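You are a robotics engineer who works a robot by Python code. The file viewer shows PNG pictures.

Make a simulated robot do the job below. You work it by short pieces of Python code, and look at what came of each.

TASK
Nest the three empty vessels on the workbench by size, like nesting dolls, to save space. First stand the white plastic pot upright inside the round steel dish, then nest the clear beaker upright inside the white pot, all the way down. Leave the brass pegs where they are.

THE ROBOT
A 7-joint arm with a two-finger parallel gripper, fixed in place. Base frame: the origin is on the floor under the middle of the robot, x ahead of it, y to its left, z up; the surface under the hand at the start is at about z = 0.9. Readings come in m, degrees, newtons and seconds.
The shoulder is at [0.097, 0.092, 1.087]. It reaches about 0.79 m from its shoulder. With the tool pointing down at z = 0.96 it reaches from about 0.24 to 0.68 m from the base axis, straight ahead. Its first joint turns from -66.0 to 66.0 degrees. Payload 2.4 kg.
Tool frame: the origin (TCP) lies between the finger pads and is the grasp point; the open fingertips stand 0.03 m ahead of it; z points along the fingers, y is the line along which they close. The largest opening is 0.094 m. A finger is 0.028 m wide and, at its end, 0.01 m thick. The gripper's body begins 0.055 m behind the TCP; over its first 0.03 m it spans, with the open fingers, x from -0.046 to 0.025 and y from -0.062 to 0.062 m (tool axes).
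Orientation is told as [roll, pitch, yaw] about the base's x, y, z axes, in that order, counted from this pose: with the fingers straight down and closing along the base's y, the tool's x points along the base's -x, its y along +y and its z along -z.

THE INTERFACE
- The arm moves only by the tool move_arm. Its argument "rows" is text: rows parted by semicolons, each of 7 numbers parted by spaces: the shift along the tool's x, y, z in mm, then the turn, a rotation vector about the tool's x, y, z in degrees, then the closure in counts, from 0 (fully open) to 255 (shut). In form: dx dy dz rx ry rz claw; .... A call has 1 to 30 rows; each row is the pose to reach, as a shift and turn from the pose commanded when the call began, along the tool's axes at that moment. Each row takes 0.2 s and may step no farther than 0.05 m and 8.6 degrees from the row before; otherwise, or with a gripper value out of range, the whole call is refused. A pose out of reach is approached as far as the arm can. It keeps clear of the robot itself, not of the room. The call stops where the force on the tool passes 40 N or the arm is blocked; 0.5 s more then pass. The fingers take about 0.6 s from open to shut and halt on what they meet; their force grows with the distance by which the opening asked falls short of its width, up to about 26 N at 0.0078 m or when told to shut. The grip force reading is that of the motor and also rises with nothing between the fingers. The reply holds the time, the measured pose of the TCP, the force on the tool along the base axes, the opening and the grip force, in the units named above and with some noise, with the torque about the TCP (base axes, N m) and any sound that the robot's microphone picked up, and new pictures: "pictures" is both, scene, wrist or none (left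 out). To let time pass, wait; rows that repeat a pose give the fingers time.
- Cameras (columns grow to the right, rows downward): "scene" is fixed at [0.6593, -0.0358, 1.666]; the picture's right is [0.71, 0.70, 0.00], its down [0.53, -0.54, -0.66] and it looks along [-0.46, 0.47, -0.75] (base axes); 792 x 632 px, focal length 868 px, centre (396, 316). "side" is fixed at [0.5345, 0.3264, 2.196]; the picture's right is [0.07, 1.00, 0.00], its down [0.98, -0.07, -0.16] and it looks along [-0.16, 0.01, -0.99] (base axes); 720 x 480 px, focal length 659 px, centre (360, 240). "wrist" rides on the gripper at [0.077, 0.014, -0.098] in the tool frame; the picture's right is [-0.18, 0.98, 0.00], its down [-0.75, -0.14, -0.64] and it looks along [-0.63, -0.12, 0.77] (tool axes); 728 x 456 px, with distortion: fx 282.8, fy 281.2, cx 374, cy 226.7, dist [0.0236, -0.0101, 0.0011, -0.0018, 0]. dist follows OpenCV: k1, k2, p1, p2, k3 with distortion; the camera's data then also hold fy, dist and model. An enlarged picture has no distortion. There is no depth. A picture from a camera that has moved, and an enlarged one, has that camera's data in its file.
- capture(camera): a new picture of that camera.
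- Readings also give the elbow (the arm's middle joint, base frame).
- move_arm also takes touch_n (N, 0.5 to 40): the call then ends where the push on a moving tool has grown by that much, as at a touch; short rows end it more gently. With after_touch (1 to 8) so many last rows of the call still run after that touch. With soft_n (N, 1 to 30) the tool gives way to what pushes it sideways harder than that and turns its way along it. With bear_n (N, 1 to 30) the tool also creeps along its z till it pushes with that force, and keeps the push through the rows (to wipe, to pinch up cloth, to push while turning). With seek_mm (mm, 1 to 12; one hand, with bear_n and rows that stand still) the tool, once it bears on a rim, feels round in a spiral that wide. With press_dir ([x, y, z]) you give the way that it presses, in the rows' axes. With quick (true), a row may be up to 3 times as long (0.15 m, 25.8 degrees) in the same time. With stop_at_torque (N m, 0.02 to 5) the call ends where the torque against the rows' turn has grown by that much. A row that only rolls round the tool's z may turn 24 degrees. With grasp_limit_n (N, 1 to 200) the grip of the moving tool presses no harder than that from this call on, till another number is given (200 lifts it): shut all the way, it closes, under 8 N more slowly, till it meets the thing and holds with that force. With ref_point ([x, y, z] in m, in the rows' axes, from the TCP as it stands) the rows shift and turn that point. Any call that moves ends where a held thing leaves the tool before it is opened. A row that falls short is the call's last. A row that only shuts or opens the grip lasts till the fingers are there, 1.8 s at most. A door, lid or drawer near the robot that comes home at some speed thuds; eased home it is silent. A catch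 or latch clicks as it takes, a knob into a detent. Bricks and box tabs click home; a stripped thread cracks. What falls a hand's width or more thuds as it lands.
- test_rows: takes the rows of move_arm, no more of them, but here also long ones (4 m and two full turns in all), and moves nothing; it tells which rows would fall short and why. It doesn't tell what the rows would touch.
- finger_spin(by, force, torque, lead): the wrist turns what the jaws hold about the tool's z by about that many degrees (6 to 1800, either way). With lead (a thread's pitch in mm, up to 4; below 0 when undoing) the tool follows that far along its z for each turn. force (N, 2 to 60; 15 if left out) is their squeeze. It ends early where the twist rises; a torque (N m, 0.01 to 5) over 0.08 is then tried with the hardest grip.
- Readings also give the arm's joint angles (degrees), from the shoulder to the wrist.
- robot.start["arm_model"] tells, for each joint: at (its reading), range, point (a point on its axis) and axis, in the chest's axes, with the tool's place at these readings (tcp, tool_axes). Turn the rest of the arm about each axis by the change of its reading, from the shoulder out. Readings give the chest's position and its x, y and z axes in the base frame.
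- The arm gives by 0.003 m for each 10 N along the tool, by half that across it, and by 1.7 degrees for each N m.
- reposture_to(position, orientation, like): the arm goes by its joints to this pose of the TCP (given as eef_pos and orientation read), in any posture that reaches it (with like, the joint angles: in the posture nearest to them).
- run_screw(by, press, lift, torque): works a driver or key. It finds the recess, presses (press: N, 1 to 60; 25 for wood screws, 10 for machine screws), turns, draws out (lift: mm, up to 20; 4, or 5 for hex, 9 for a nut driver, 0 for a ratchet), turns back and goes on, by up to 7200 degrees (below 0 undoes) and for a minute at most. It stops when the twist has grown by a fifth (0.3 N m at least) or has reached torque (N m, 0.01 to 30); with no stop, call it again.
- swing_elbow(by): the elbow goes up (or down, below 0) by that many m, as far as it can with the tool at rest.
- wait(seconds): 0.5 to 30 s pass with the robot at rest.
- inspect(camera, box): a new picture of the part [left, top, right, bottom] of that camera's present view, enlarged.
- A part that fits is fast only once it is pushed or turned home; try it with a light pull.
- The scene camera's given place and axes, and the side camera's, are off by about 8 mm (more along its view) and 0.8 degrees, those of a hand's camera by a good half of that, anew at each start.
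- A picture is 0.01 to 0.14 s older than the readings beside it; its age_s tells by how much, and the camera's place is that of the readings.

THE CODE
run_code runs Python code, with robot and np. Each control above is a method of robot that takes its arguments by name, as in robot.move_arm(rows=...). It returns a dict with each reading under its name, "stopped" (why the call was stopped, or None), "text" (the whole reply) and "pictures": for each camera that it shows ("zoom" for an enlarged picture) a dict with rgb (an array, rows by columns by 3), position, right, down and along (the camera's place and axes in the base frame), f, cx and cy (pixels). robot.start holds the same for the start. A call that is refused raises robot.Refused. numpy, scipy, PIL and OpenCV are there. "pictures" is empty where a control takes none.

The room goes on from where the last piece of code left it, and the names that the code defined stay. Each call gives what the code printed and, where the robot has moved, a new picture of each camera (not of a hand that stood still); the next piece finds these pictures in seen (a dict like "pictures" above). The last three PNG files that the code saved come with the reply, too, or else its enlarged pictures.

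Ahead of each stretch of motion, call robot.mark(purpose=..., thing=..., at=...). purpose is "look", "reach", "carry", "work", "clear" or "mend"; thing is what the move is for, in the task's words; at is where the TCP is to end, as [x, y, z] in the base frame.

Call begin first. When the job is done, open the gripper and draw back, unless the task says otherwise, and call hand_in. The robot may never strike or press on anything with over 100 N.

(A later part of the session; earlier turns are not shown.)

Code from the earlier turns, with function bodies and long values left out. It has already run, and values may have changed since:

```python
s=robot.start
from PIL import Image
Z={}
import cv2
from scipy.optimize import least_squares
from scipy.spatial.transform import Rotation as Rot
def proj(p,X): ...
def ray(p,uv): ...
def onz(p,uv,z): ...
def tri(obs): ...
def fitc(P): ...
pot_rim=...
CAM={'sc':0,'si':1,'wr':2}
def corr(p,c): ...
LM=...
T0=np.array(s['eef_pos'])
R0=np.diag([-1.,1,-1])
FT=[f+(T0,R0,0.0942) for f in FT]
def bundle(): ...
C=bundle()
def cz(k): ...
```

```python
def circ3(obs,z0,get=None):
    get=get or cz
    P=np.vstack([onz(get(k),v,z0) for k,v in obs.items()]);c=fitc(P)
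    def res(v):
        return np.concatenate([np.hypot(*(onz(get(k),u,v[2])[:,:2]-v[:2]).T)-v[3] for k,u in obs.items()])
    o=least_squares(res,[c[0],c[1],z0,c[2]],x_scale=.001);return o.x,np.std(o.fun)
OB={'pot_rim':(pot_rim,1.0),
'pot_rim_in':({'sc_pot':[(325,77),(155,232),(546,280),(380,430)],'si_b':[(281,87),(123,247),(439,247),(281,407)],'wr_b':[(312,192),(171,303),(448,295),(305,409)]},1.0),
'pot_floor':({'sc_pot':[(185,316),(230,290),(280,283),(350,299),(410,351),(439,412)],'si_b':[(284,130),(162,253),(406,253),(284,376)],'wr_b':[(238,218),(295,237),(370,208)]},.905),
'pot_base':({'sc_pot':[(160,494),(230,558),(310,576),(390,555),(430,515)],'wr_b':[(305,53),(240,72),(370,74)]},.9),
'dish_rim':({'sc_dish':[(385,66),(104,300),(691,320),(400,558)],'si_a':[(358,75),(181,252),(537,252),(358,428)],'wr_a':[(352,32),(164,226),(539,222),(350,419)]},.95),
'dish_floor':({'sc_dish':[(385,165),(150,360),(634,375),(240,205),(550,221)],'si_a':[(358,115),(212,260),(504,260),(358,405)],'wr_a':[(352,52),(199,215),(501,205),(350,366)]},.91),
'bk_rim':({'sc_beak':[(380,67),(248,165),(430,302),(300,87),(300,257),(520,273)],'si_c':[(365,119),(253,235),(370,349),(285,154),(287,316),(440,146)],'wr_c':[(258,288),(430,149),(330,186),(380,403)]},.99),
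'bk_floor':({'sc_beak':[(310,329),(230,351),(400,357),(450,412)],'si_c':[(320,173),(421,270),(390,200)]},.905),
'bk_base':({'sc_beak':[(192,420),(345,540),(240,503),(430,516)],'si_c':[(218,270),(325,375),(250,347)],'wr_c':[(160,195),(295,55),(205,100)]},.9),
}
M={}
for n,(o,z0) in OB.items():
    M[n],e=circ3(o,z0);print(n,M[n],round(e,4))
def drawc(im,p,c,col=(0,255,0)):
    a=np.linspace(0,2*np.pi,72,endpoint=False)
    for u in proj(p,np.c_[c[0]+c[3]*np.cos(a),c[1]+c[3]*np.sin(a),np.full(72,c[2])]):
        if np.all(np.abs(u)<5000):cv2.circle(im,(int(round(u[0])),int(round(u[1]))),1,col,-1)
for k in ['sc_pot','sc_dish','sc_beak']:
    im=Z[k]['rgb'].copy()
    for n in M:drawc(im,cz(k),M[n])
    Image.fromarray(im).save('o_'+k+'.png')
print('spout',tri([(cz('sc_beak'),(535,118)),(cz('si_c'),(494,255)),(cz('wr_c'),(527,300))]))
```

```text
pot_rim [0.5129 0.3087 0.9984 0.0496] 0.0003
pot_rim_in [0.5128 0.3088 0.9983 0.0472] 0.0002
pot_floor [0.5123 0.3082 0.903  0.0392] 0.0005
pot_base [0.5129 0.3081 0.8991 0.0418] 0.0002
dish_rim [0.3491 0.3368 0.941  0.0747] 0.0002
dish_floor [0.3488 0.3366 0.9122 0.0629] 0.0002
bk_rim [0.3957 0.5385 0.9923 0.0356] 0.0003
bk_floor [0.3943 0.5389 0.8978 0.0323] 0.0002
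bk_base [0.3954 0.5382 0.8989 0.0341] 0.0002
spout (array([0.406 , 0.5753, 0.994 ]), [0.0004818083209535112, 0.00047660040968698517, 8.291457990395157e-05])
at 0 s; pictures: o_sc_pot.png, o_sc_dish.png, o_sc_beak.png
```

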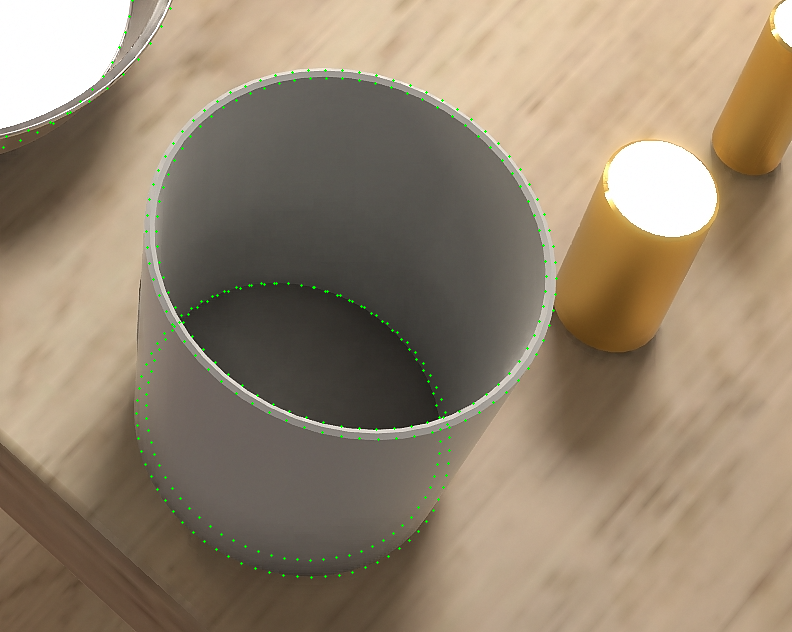

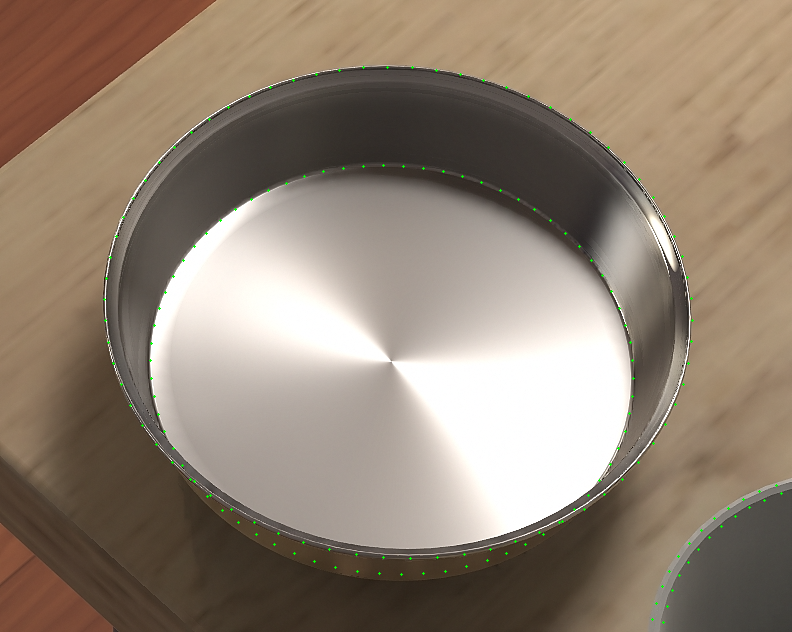

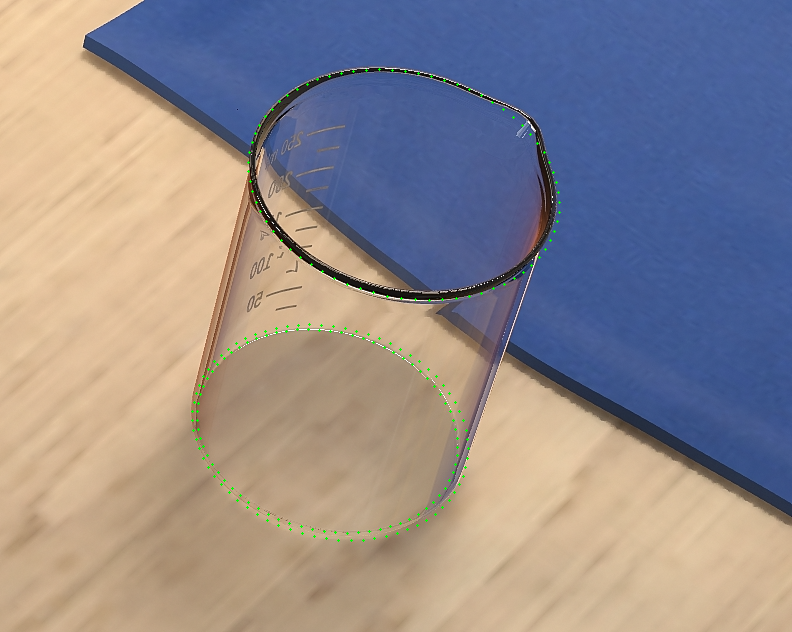

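```python
from scipy.interpolate import BPoly
def Rof(rpy): return Rot.from_euler('xyz',rpy,degrees=True).as_matrix()@R0
cmd={'p':T0.copy(),'R':R0.copy(),'c':0}
def cnt(g): return int(round(255*(1-g/0.0942)))
def mkrows(P,Rs,cs):
    out=[]
    for p,R,c in zip(P,Rs,cs):
        d=cmd['R'].T@(p-cmd['p'])*1000;r=np.degrees(Rot.from_matrix(cmd['R'].T@R).as_rotvec())
        out.append(' '.join('%.2f'%v for v in np.r_[d,r])+' %d'%round(c))
    return '; '.join(out)
def plan(ctrl,n,R=None,c=None,cspan=(0,.8),rspan=(0,.9)):
    # Bezier from the commanded place through control points, eased along its length
    K=np.vstack([cmd['p'],np.array(ctrl,float)]);B=BPoly(K[:,None,:],[0,1]);u=np.linspace(0,1,400);Q=B(u)
    L=np.r_[0,np.cumsum(np.linalg.norm(np.diff(Q,axis=0),axis=1))]
    t=np.arange(1,n+1)/n;e=.5-.5*np.cos(np.pi*t);e=.8*e+.2*t
    P=B(np.interp(e*L[-1],L,u)) if L[-1]>1e-9 else np.tile(cmd['p'],(n,1))
    R=cmd['R'] if R is None else R;c=cmd['c'] if c is None else c
    rv=Rot.from_matrix(cmd['R'].T@R).as_rotvec()
    f=lambda sp:np.clip((e-sp[0])/(sp[1]-sp[0]),0,1)
    return P,[cmd['R']@Rot.from_rotvec(rv*a).as_matrix() for a in f(rspan)],cmd['c']+(c-cmd['c'])*f(cspan)
def show(r): print({k:v for k,v in r.items() if k not in('pictures','text','chest position','chest axes')})
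def go(pl,**kw):
    global last
    r=robot.move_arm(rows=mkrows(*pl),**kw);last=r;show(r)
    if r['stopped']: cmd.update(p=np.array(r['eef_pos']),R=Rof(r['orientation']),c=round(pl[2][-1]))
    else: cmd.update(p=pl[0][-1].copy(),R=pl[1][-1],c=round(pl[2][-1]))
    return r
Rp=Rof([-4.5,0,0]);zt=Rp[:,2]
Gp=np.array([0.5129,0.3086+0.0481,0.9955])
pre=Gp-zt*0.06
pl=plan([[0.42,0.36,1.27],pre-zt*0.09,pre],12,Rp,cnt(.032))
print(pl[0],np.linalg.norm(np.diff(pl[0],axis=0),axis=1).max())
print(robot.test_rows(rows=mkrows(*pl))['text'])
W=[pre,Gp,Gp+[0,0,.07],np.array([.349,.385,1.07]),np.array([.349,.385,1.007]),np.array([.3955,.5385,1.07]),np.array([.3955,.5385,1.0]),np.array([.3955,.5385,1.14]),np.array([.349,.337,1.14]),np.array([.349,.337,1.015])]
print(robot.test_rows(rows=mkrows(W,[Rp]*5+[R0]*5,[0]*10))['text'])
# finger profile from the scene zoom
p=cz('sc_f')
for uv in [(265,568),(252,577),(228,587),(220,460),(203,458),(267,435),(200,232),(260,185)]:
    d=ray(p,uv)[0];t=(T0[0]+.0134-p['position'][0])/d[0];print(uv,(p['position']+d*t-T0)*1000)
```

```text
[[0.2803 0.3413 1.3047]
 [0.3004 0.344  1.2984]
 [0.3282 0.3475 1.2874]
 [0.3613 0.3516 1.2707]
 [0.3966 0.3557 1.2476]
 [0.4308 0.3593 1.2185]
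 [0.4609 0.362  1.1851]
 [0.4845 0.3635 1.15  ]
 [0.5006 0.3638 1.1164]
 [0.5092 0.3632 1.0876]
 [0.5124 0.3622 1.0666]
 [0.5129 0.3614 1.0553]] 0.04503684818513747
every row is in reach
would fall short: row 8 (row 8: the arm is stretched; short by 0.042 m and 0.0 degrees; another posture of the arm reaches the last pose)
(265, 568) [ 13.4    -47.6828 -29.7599]
(252, 577) [ 13.4    -50.7471 -29.9975]
(228, 587) [ 13.4    -56.3022 -29.0731]
(220, 460) [ 13.4    -56.7542  -2.8848]
(203, 458) [ 13.4    -60.4249  -0.6145]
(267, 435) [ 13.4    -46.1392  -3.3248]
(200, 232) [ 13.4    -58.6567  40.6303]
(260, 185) [ 13.4    -45.7575  43.1777]
at 0 s; pictures: scene, wrist, side
```

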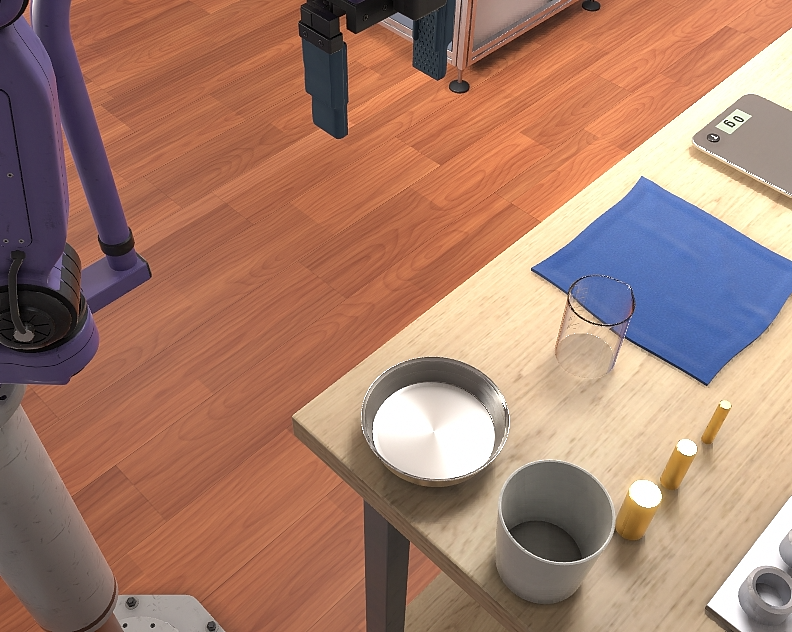

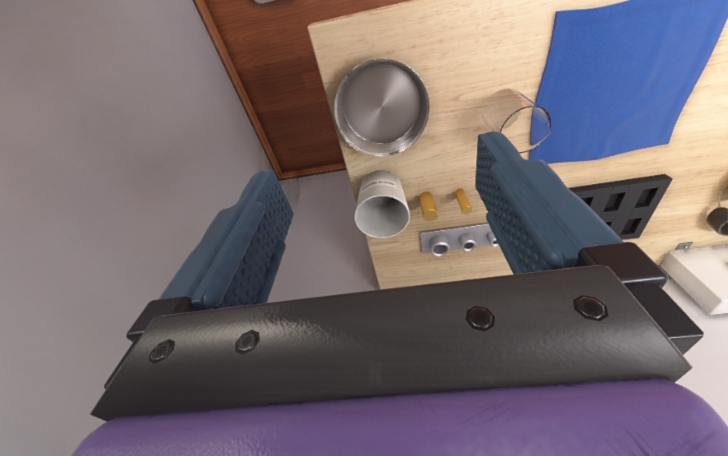

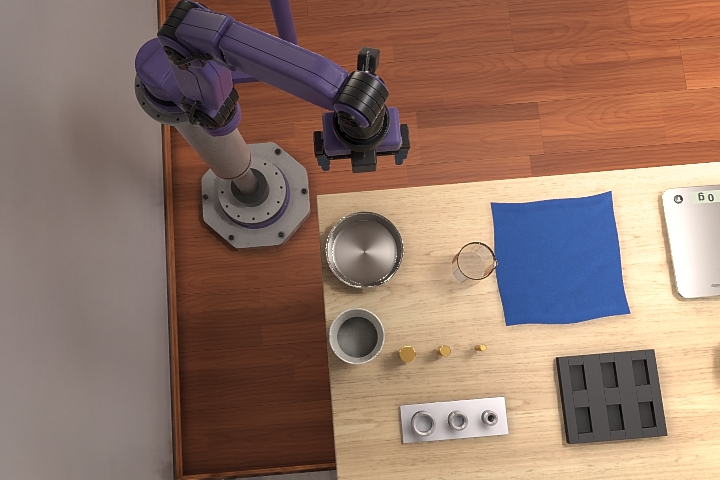

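```python
robot.mark(purpose='reach',thing='white plastic pot',at=Gp.tolist())
r=go(pl)
T1=np.array(r['eef_pos']);R1=Rof(r['orientation']);g1=r['finger_gap']
Z['sc_f1']=robot.inspect(camera='scene',box=[520,380,720,540])['pictures']['zoom']
Z['wr_f1']=robot.inspect(camera='wrist',box=[140,20,500,245])['pictures']['zoom']
def tips(T,R,g): return np.array([T+R@[sx*.0134,sy*(g/2+.0007),.0298] for sx in(-1,1) for sy in(-1,1)])
def over(k,T=None,R=None,g=None,circles=None):
    im=Z[k]['rgb'].copy()
    for c in (M.values() if circles is None else circles):drawc(im,cz(k),c)
    if T is not None:
        U=proj(cz(k),tips(T,R,g));print(k,U)
        for u in U:cv2.circle(im,(int(round(u[0])),int(round(u[1]))),2,(255,0,0),-1)
    Image.fromarray(im).save('o_'+k+'.png')
over('sc_f1',T1,R1,g1);over('wr_f1',T1,R1,g1)
```

```text
{'stopped': None, 't': 2.9, 'eef_pos': [0.5136, 0.3614, 1.0576], 'orientation': [-4.6, 0.1, 0.0], 'wrist_force': [-0.1, -0.1, -0.4], 'ft_torque': [0.0, 0.02, -0.01], 'finger_gap': 0.0323, 'grasp_force': 0.0, 'joint angles': [-32.1, -5.3, 48.5, 55.3, -3.6, 78.9, 38.2], 'elbow': [0.3045, 0.2124, 1.2919], "joints allow a turn about the tool's z of": [140.0, -210.0]}
sc_f1 [[318.6479 385.1723]
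 [407.277  295.1193]
 [217.0256 307.9205]
 [306.6459 221.1091]]
wr_f1 [[422.9525 379.9897]
 [551.0356 360.4702]
 [396.0487 289.1174]
 [540.2064 264.2823]]
at 3 s; pictures: scene, wrist, side, o_sc_f1.png, o_wr_f1.png
```

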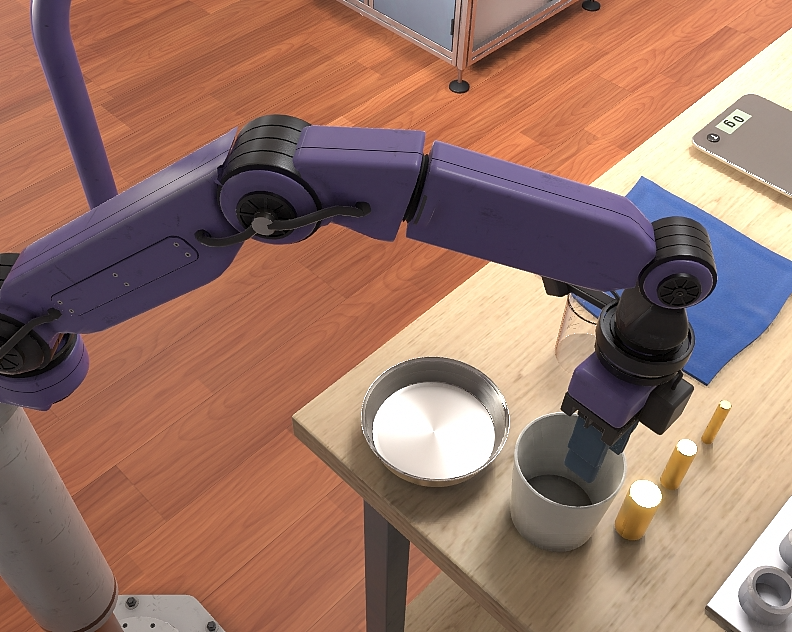

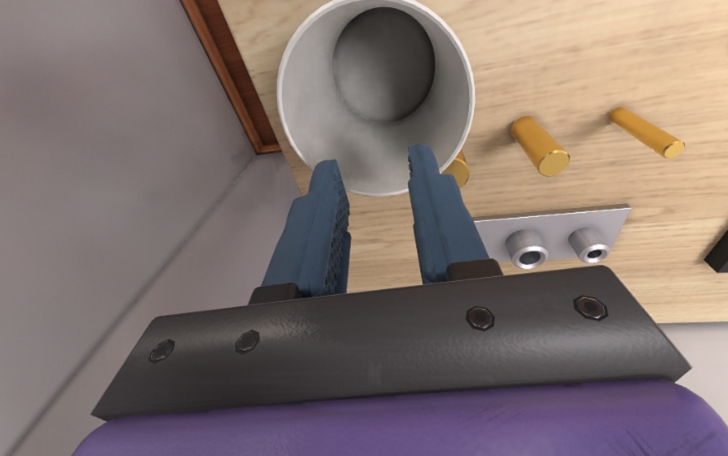

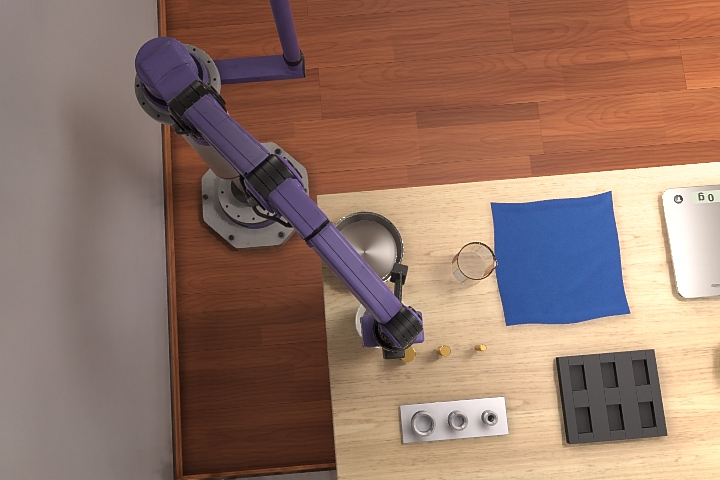

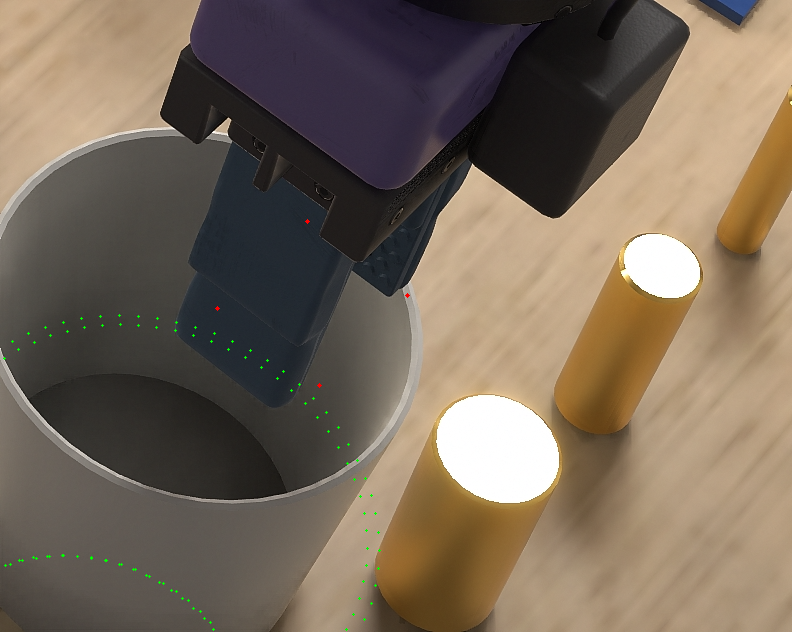

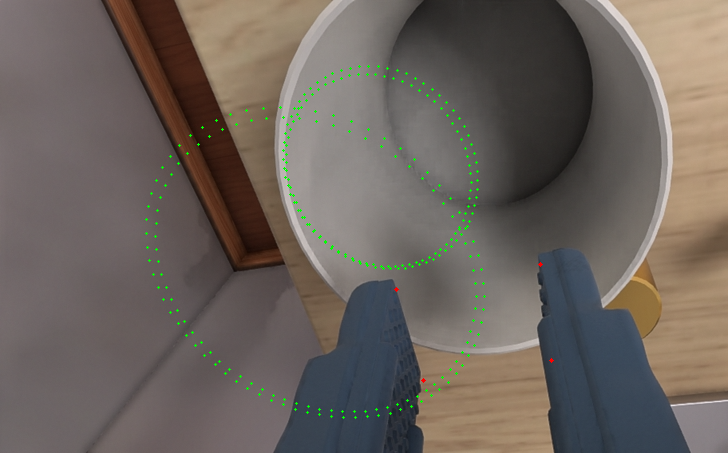

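```python
Z['sc_p2']=robot.inspect(camera='scene',box=[475,400,675,560])['pictures']['zoom']
Z['wr_p2']=robot.inspect(camera='wrist',box=[220,0,550,206])['pictures']['zoom']
Z['wr_g2']=robot.inspect(camera='wrist',box=[490,80,700,210])['pictures']['zoom']
for k in ['sc_p2','wr_p2','wr_g2']:
    Image.fromarray(Z[k]['rgb']).save(k+'.png')
print({a:b for a,b in Z['wr_g2'].items() if a!='rgb'})
print(proj(cz('wr_g2'),np.array([[0.5528,0.4682,0.963],[0.5529,0.538,0.9625]])))
r=robot.capture(camera='scene');show(r)
```

```text
{'position': array([0.4365, 0.383 , 1.1536]), 'right': array([ 0.1852,  0.9798, -0.0752]), 'down': array([ 0.7537, -0.0926,  0.6506]), 'along': array([ 0.6305, -0.1772, -0.7557]), 'f': 984.6, 'cx': -402.4, 'cy': 511.8, 'age_s': 0.048}
[[211.6322 285.5138]
 [621.6853 235.9113]]
{'stopped': None, 'taken': ''}
at 3 s; pictures: sc_p2.png, wr_p2.png, wr_g2.png
```

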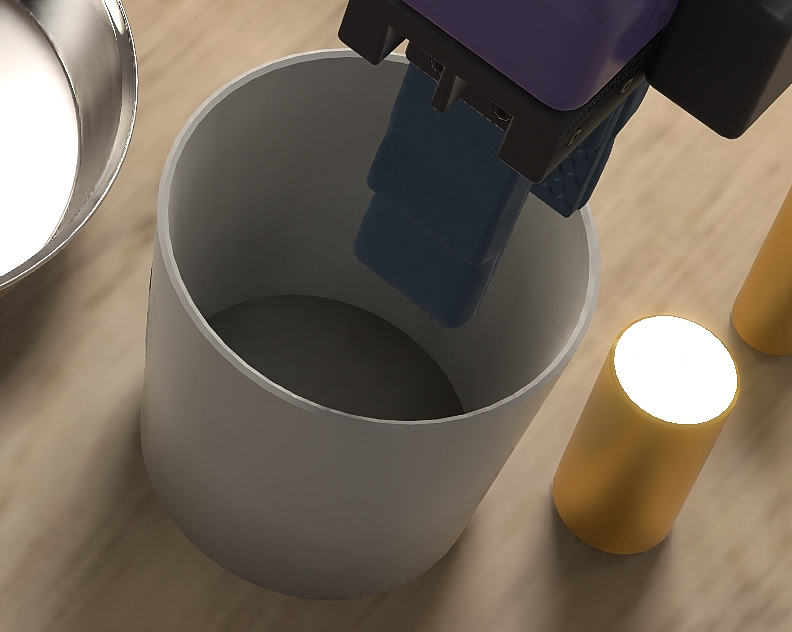

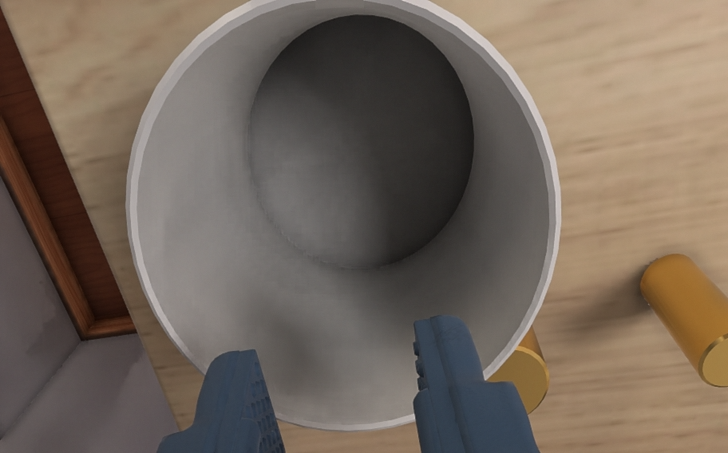

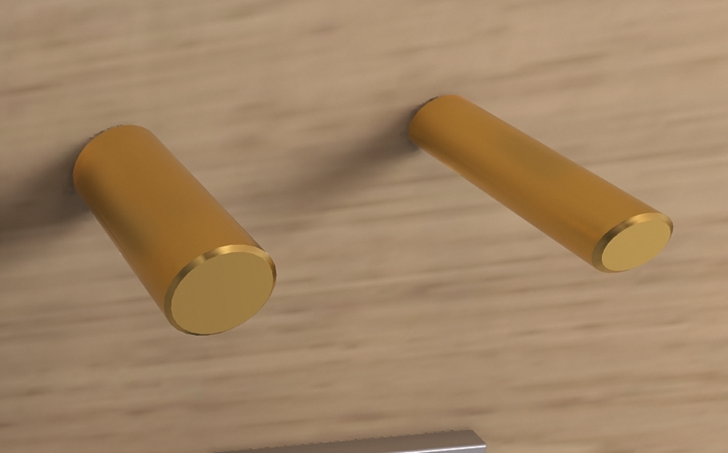

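```python
LM['peg2'].append(('wr_g2',(223,292)));LM['peg3'].append(('wr_g2',(636,245.5)))
FT+=[('sc_f1',(390,296),-1,1,T1,R1,g1),('wr_f1',(394,280),1,-1,T1,R1,g1),('wr_f1',(540,254),1,1,T1,R1,g1)]
C=bundle()
for n,(o,z0) in OB.items():
    M[n],e=circ3(o,z0);print(n,M[n],round(e,4))
OB['pot_rim']=({'sc_p2':[(157,212),(325,49),(215,90),(600,265),(410,430),(240,374),(540,388)],'wr_p2':[(126,208),(562,211),(345,431),(250,0),(436,0),(180,351)]},1.0)
OB['pot_floor']=({'sc_p2':[(207,320),(297,294),(380,313),(463,411)],'wr_p2':[(363,15),(474,140),(250,145),(355,269)]},.903)
OB.pop('pot_rim_in');OB.pop('pot_base');M.pop('pot_rim_in');M.pop('pot_base')
for n in('pot_rim','pot_floor'):
    M[n],e=circ3(*OB[n]);print('new',n,M[n],round(e,4))
Z['sc_all']=robot.inspect(camera='scene',box=[345,260,745,580])['pictures']['zoom']
over('sc_all',T1,R1,g1);over('wr_p2',T1,R1,g1)
```

```text
cost 34.66235044415992 106
[[ -8.4957   4.1843 -10.4971]
 [ -6.1889   4.7558  -0.4973]
 [ -2.6234  -0.0595   8.5013]] [[-0.8296  0.6113 -0.9157]
 [-0.0467 -0.1861  0.3817]
 [-0.4446  0.4465 -0.2261]] [0.0138 0.0007 0.0299]
dish [0.3515 0.3384 0.9104] [0.0004 0.0007 0.0012]
peg1 [0.5556 0.4012 0.9629] [0.0004 0.0006 0.0011]
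peg2 [0.5552 0.4713 0.9632] [0.0004 0.0006 0.0011]
peg3 [0.555  0.5413 0.9636] [0.0005 0.0008 0.0011]
corner [0.2272 0.2513 0.8984] [0.0006 0.0009 0.0015]
cl1 [0.271  0.5985 0.9044] [0.0007 0.0011 0.0015]
cl2 [0.518  0.6006 0.9045] [0.0006 0.001  0.0015]
cl3 [0.2665 0.8422 0.9042] [0.0011 0.0018 0.0019]
T [0.3014 0.9659 0.9206] [0.0013 0.0021 0.0023]
d1 [0.2852 0.9928 0.9165] [0.0014 0.0023 0.0024]
d2 [0.3091 0.9918 0.9175] [0.0014 0.0022 0.0023]
[-1.7  0.8 -1.3 -1.7  1.2 -1.8 -1.2  1.  -0.1 -0.1 -0.4  0.8 -1.  -0.
  1.9 -1.6  1.6 -0.8 -0.2 -0.3 -0.1  0.2  0.2  0.2 -0.7 -0.2  0.2 -0.3
  0.2  0.1 -0.1  0.4  0.4 -0.6  0.3 -0.2  0.3  0.4 -0.2  0.3  0.3  0.1
 -0.9  0.2  0.4 -0.5 -0.2  0.  -0.6 -0.2 -0.  -0.3  0.5  0.1  0.3  0.2
  0.2 -0.  -0.2  0.2  0.2 -0.  -0.4 -0.2 -0.2  0.1  0.3 -0.  -0.   0.
  0.   0.2  0.1 -0.1 -0.2  0.   0.  -0.  -0.  -0.8  0.3  0.4  0.4 -0.3
 -0.6 -0.  -0.6 -0.5  0.8 -1.4 -2.8 -0.1 -2.   0.5 -1.5 -0.3  0.1  1.3
  0.2  0.6  2.3  0.2  3.  -0.2  0.2  1.5]
pot_rim [0.5159 0.3108 0.9981 0.0498] 0.0003
pot_rim_in [0.5158 0.3109 0.998  0.0474] 0.0002
pot_floor [0.5157 0.3107 0.9022 0.0394] 0.0005
pot_base [0.5162 0.3106 0.8984 0.042 ] 0.0002
dish_rim [0.3516 0.3383 0.9398 0.075 ] 0.0002
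dish_floor [0.3514 0.3383 0.911  0.0632] 0.0002
bk_rim [0.397  0.5408 0.9924 0.0358] 0.0003
bk_floor [0.3962 0.5417 0.8973 0.0324] 0.0002
bk_base [0.3972 0.5409 0.8985 0.0342] 0.0002
new pot_rim [0.4925 0.3592 0.9989 0.0502] 0.0003
new pot_floor [0.4927 0.3597 0.9035 0.0392] 0.0004
sc_all [[497.2224 428.9761]
 [541.7582 384.5519]
 [447.0266 390.1707]
 [492.0415 347.3532]]
wr_p2 [[287.2988 456.8727]
 [427.9365 435.6395]
 [258.2067 356.86  ]
 [416.7173 329.935 ]]
at 3 s; pictures: o_sc_all.png, o_wr_p2.png
```

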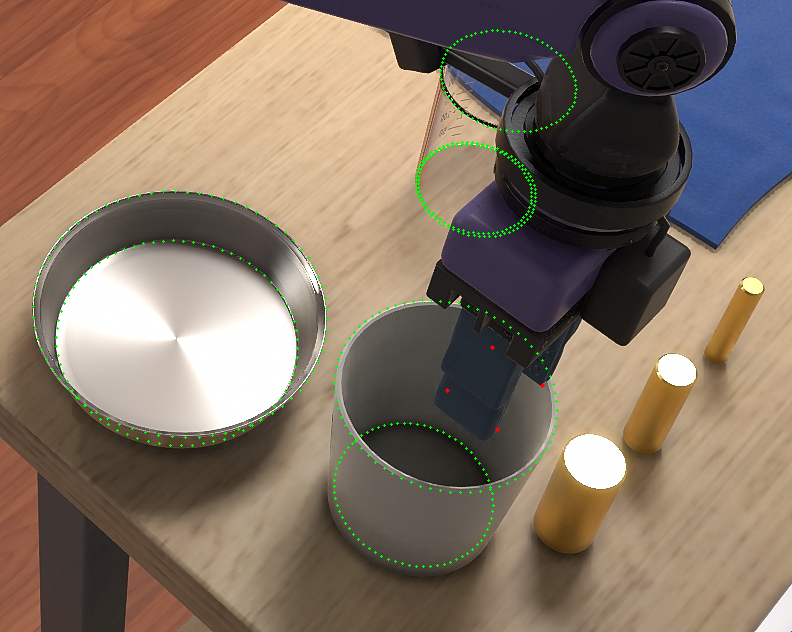

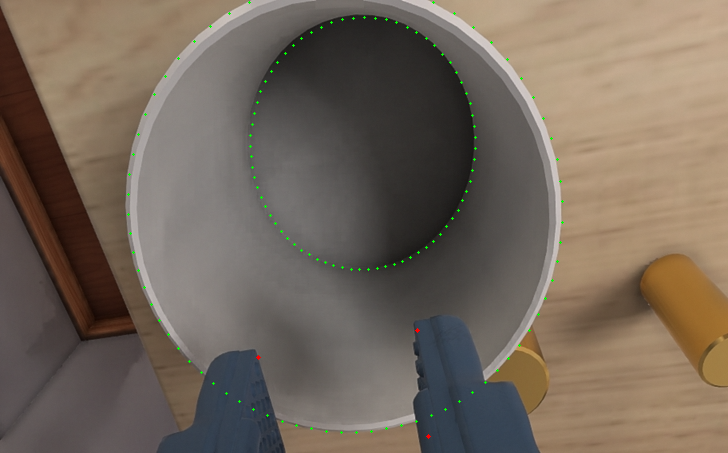

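```python
Gp=np.array([0.4925,0.3593+0.0480,0.9955])
pre=Gp-zt*0.042
robot.mark(purpose='reach',thing='white plastic pot',at=Gp.tolist())
r=go(plan([pre-zt*0.018,pre],4))
T2=np.array(r['eef_pos']);R2=Rof(r['orientation']);g2=r['finger_gap']
Z['sc_p3']=robot.inspect(camera='scene',box=[490,370,690,530])['pictures']['zoom']
Z['wr_p3']=robot.inspect(camera='wrist',box=[170,10,500,216])['pictures']['zoom']
over('sc_p3',T2,R2,g2);over('wr_p3',T2,R2,g2)
```

```text
{'stopped': None, 't': 4.3, 'eef_pos': [0.4933, 0.4105, 1.0386], 'orientation': [-4.6, 0.1, 0.1], 'wrist_force': [-1.4, 0.7, -0.5], 'ft_torque': [-0.01, 0.01, -0.01], 'finger_gap': 0.0323, 'grasp_force': 0.0, 'joint angles': [-35.8, -6.4, 53.9, 48.9, -3.4, 80.2, 42.8], 'elbow': [0.2947, 0.2464, 1.2683], "joints allow a turn about the tool's z of": [130.0, -220.0]}
sc_p3 [[460.7896 275.9844]
 [543.5386 195.4953]
 [365.5924 205.299 ]
 [449.2283 127.5613]]
wr_p3 [[387.8055 431.9623]
 [528.0186 410.8225]
 [357.7545 331.7687]
 [515.728  304.9175]]
at 4 s; pictures: scene, wrist, side, o_sc_p3.png, o_wr_p3.png
```

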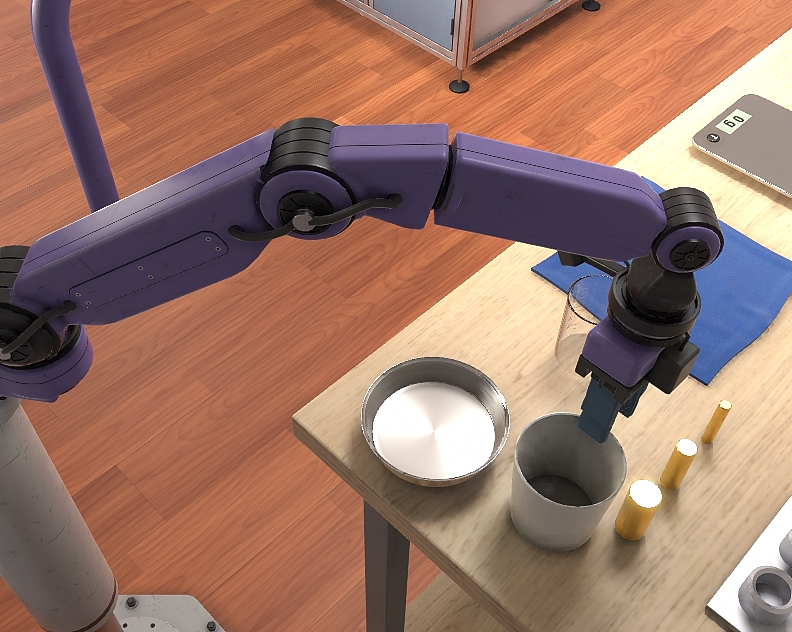

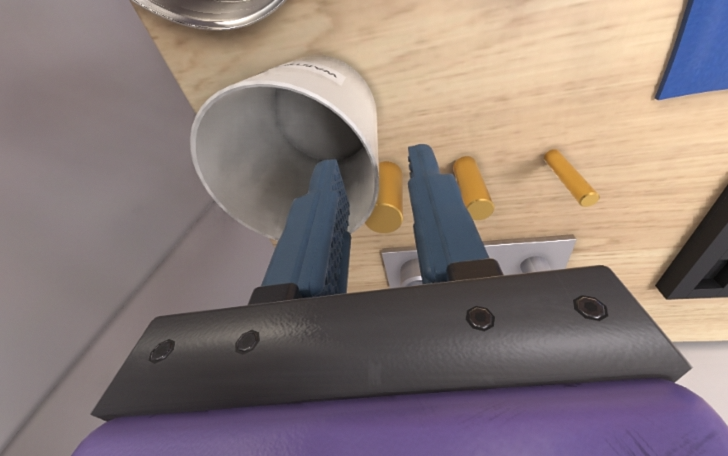

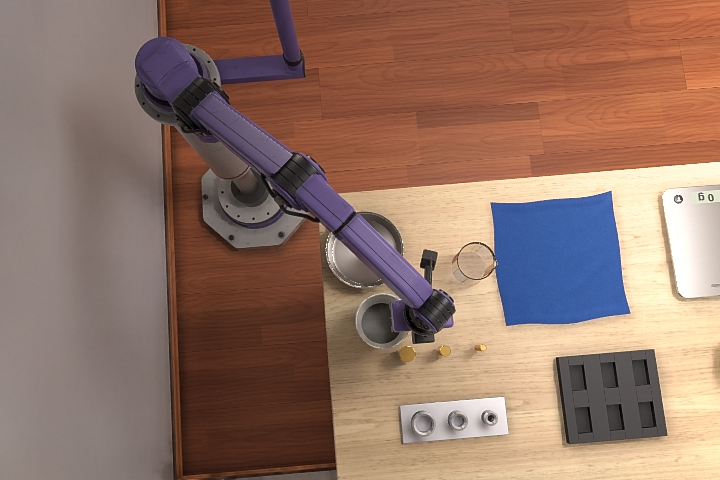

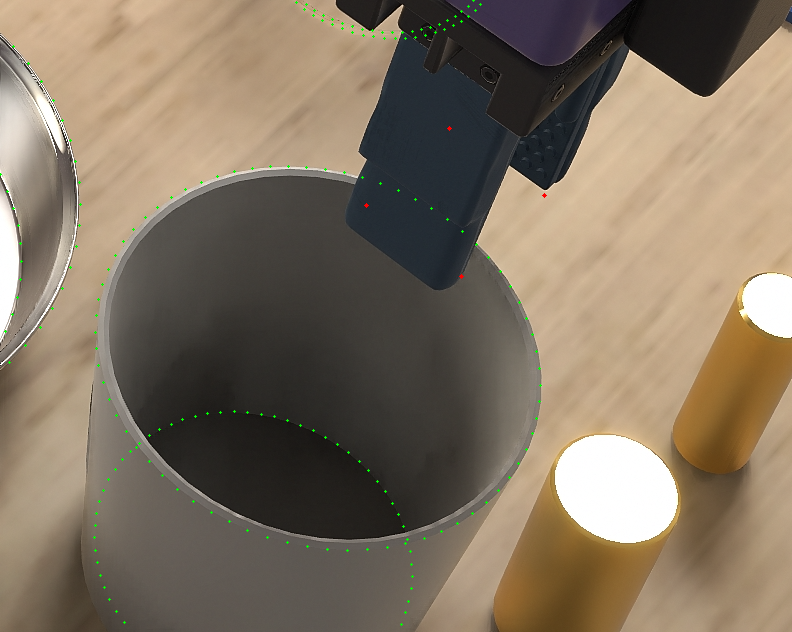

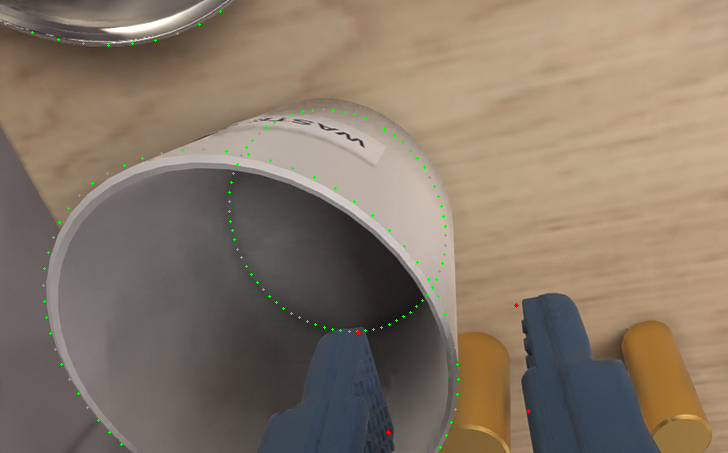

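```python
robot.mark(purpose='reach',thing='white plastic pot',at=Gp.tolist())
P,Rs,cs=plan([Gp],5,c=cnt(.022),cspan=(.3,1))
pl=(np.vstack([P,P[-1]]),Rs+[Rs[-1]],np.r_[cs,255])
r=go(pl)
Z['sc_p4']=robot.inspect(camera='scene',box=[470,385,690,561])['pictures']['zoom']
over('sc_p4')
```

```text
{'stopped': None, 't': 6.2, 'eef_pos': [0.4935, 0.4082, 0.9965], 'orientation': [-4.6, 0.1, 0.0], 'wrist_force': [-0.1, -0.6, -0.1], 'ft_torque': [0.0, 0.01, -0.01], 'finger_gap': 0.0073, 'grasp_force': 26.1, 'joint angles': [-35.2, -6.9, 56.0, 54.1, -3.5, 73.0, 43.2], 'elbow': [0.3006, 0.2468, 1.2614], "joints allow a turn about the tool's z of": [130.0, -220.0]}
at 6 s; pictures: scene, wrist, side, o_sc_p4.png
```

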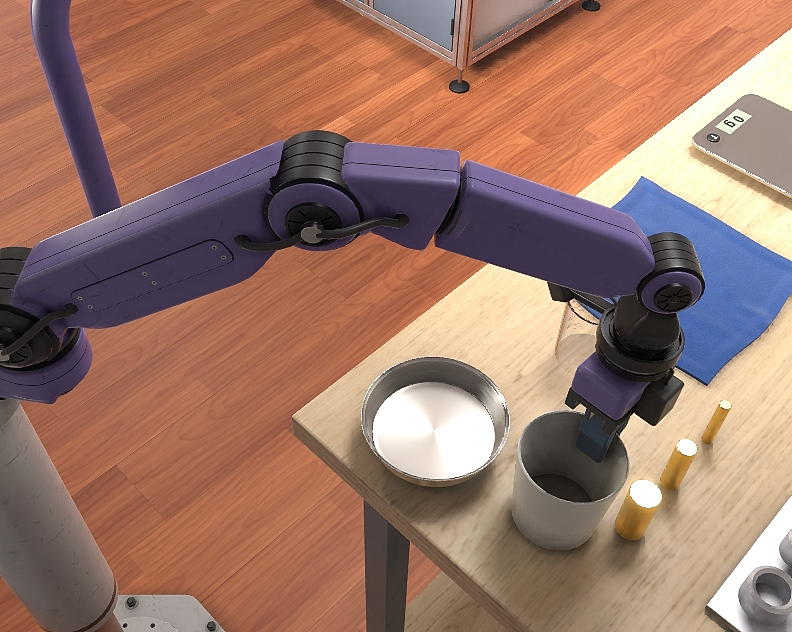

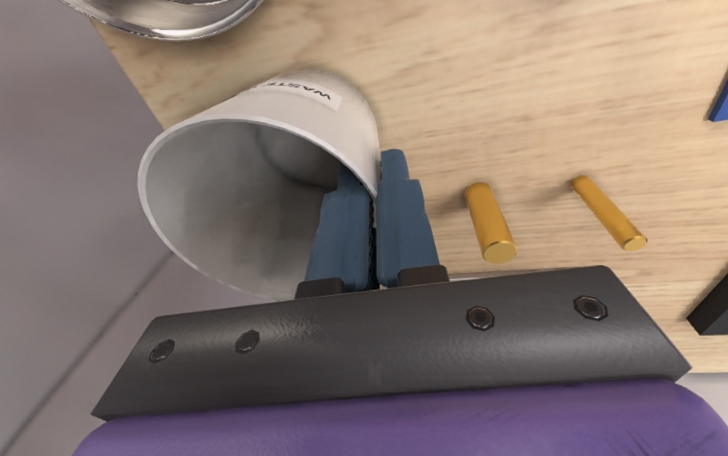

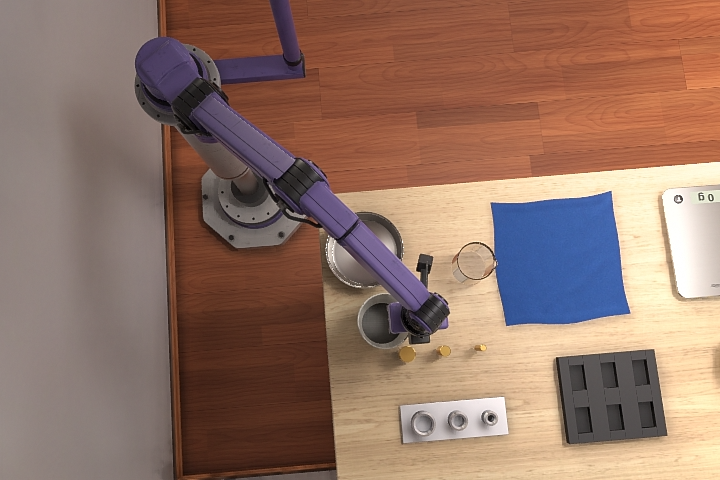

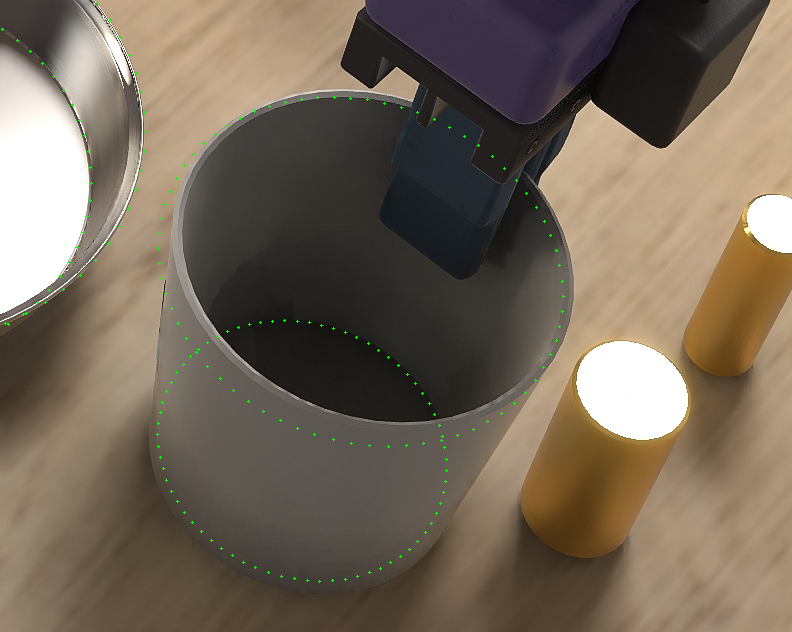

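```python
Z['wr_p4']=robot.inspect(camera='wrist',box=[100,50,520,313])['pictures']['zoom']
Z['si_p4']=robot.inspect(camera='side',box=[330,280,450,360])['pictures']['zoom']
for k in ['sc_p4','wr_p4','si_p4']:
    Image.fromarray(Z[k]['rgb']).save(k+'.png')
```

```text
at 6 s; pictures: sc_p4.png, wr_p4.png, si_p4.png
```

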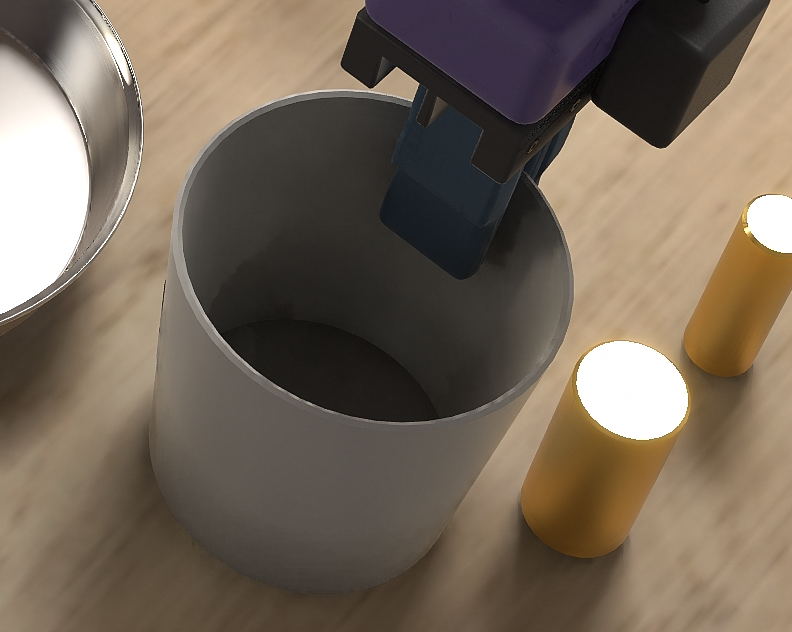

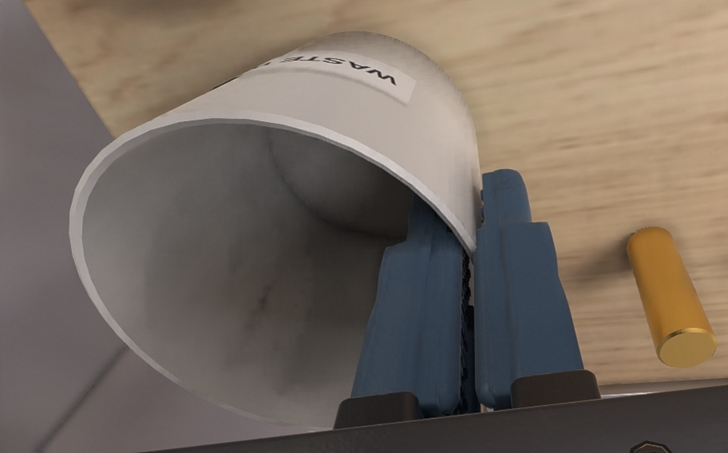

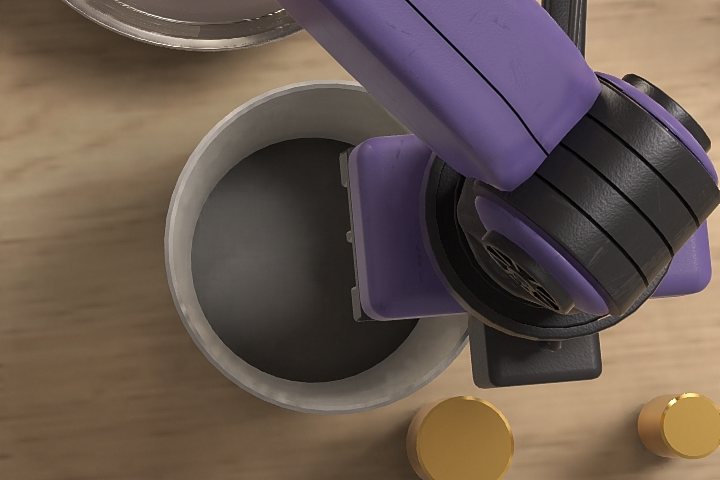

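```python
def posefit(rings,c0):
    # rings: (depth under the rim, radius, observations); fits rim centre and axis
    def res(v):
        n=np.array([v[3],v[4],1]);n/=np.linalg.norm(n);out=[]
        for dep,rad,obs in rings:
            c=v[:3]-n*dep
            for k,u in obs.items():
                p=cz(k);d=ray(p,u);t=((c-p['position'])@n)/(d@n)
                out+=list(np.linalg.norm(p['position']+d*t[:,None]-c,axis=1)-rad)
        return np.array(out)
    o=least_squares(res,np.r_[c0,0,0],x_scale=[.001]*3+[.01]*2)
    n=np.r_[o.x[3:],1];n/=np.linalg.norm(n)
    print('rim centre',o.x[:3],'lean x,y deg',np.degrees(o.x[3:]),'rms',np.std(o.fun));return o.x[:3],n
pc,pn=posefit([(0,.0498,{'sc_p4':[(172,240),(345,89),(230,125),(574,285),(400,430),(250,379),(520,393)],'wr_p4':[(69,225),(230,110),(120,138),(380,153),(130,346)],'si_p4':[(164,245),(325,80),(335,415),(212,365),(212,129)]}),
(.0957,.0393,{'sc_p4':[(221,333),(285,320),(370,344),(438,417)],'si_p4':[(191,260),(313,138),(313,382)],'wr_p4':[(272,150),(330,224)]})],[.4925,.36,1.0])
print('base',pc-pn*.1)
```

```text
rim centre [0.4934 0.3633 1.0002] lean x,y deg [-0.0551  1.7994] rms 0.0004034379972878454
base [0.4934 0.3602 0.9003]
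at 6 s; pictures: none, as the robot has not moved
```

```python
Tm=np.array(last['eef_pos']);Rm=Rof(last['orientation'])
base_t=Rm.T@(pc-pn*.1-Tm)
Rq=Rof([-2.7,0,0])
dish=np.array([0.3515,0.3383,0.9115])
Pq=dish-Rq@base_t-np.array([.0008,0,0]);print(Pq)
above=Pq+[0,0,.043]
pl=plan([cmd['p']+[0,0,.07],cmd['p']+[-.005,0,.10],above+[.02,0,.04],above+[0,0,.025],above],13,Rq,rspan=(.1,.7))
print(np.array([p+R@base_t for p,R in zip(pl[0],pl[1])]))
t=robot.test_rows(rows=mkrows(*pl))['text'];print(t)
if 'every row' in t:
    robot.mark(purpose='carry',thing='white plastic pot',at=Pq.tolist())
    r=go(pl)
    Z['sc_p5']=robot.inspect(camera='scene',box=[330,290,590,498])['pictures']['zoom']
    Z['wr_p5']=robot.inspect(camera='wrist',box=[100,50,520,313])['pictures']['zoom']
    over('sc_p5',circles=[M['dish_rim'],M['dish_floor']]);over('wr_p5',circles=[M['dish_rim'],M['dish_floor']])
```

```text
[0.3506 0.3831 1.0093]
[[0.4926 0.3594 0.9051]
 [0.4924 0.3594 0.9158]
 [0.4911 0.3594 0.9309]
 [0.4864 0.3591 0.9491]
 [0.4743 0.3574 0.9667]
 [0.4545 0.3542 0.9787]
 [0.4314 0.3506 0.9844]
 [0.4081 0.3469 0.9856]
 [0.3866 0.3434 0.9834]
 [0.3686 0.3406 0.9782]
 [0.3561 0.3388 0.9698]
 [0.3513 0.3383 0.9603]
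 [0.3507 0.3383 0.9545]]
every row is in reach
{'stopped': None, 't': 9.1, 'eef_pos': [0.3517, 0.3845, 1.0518], 'orientation': [-3.0, 0.1, 0.1], 'wrist_force': [0.8, -0.4, -1.5], 'ft_torque': [0.07, -0.01, 0.01], 'finger_gap': 0.0072, 'grasp_force': 26.5, 'joint angles': [-37.5, -14.3, 26.9, 94.6, -2.1, 61.0, 52.8], 'elbow': [0.2012, 0.2033, 1.3691], "joints allow a turn about the tool's z of": [120.0, -230.0]}
at 9 s; pictures: scene, wrist, side, o_sc_p5.png, o_wr_p5.png
```

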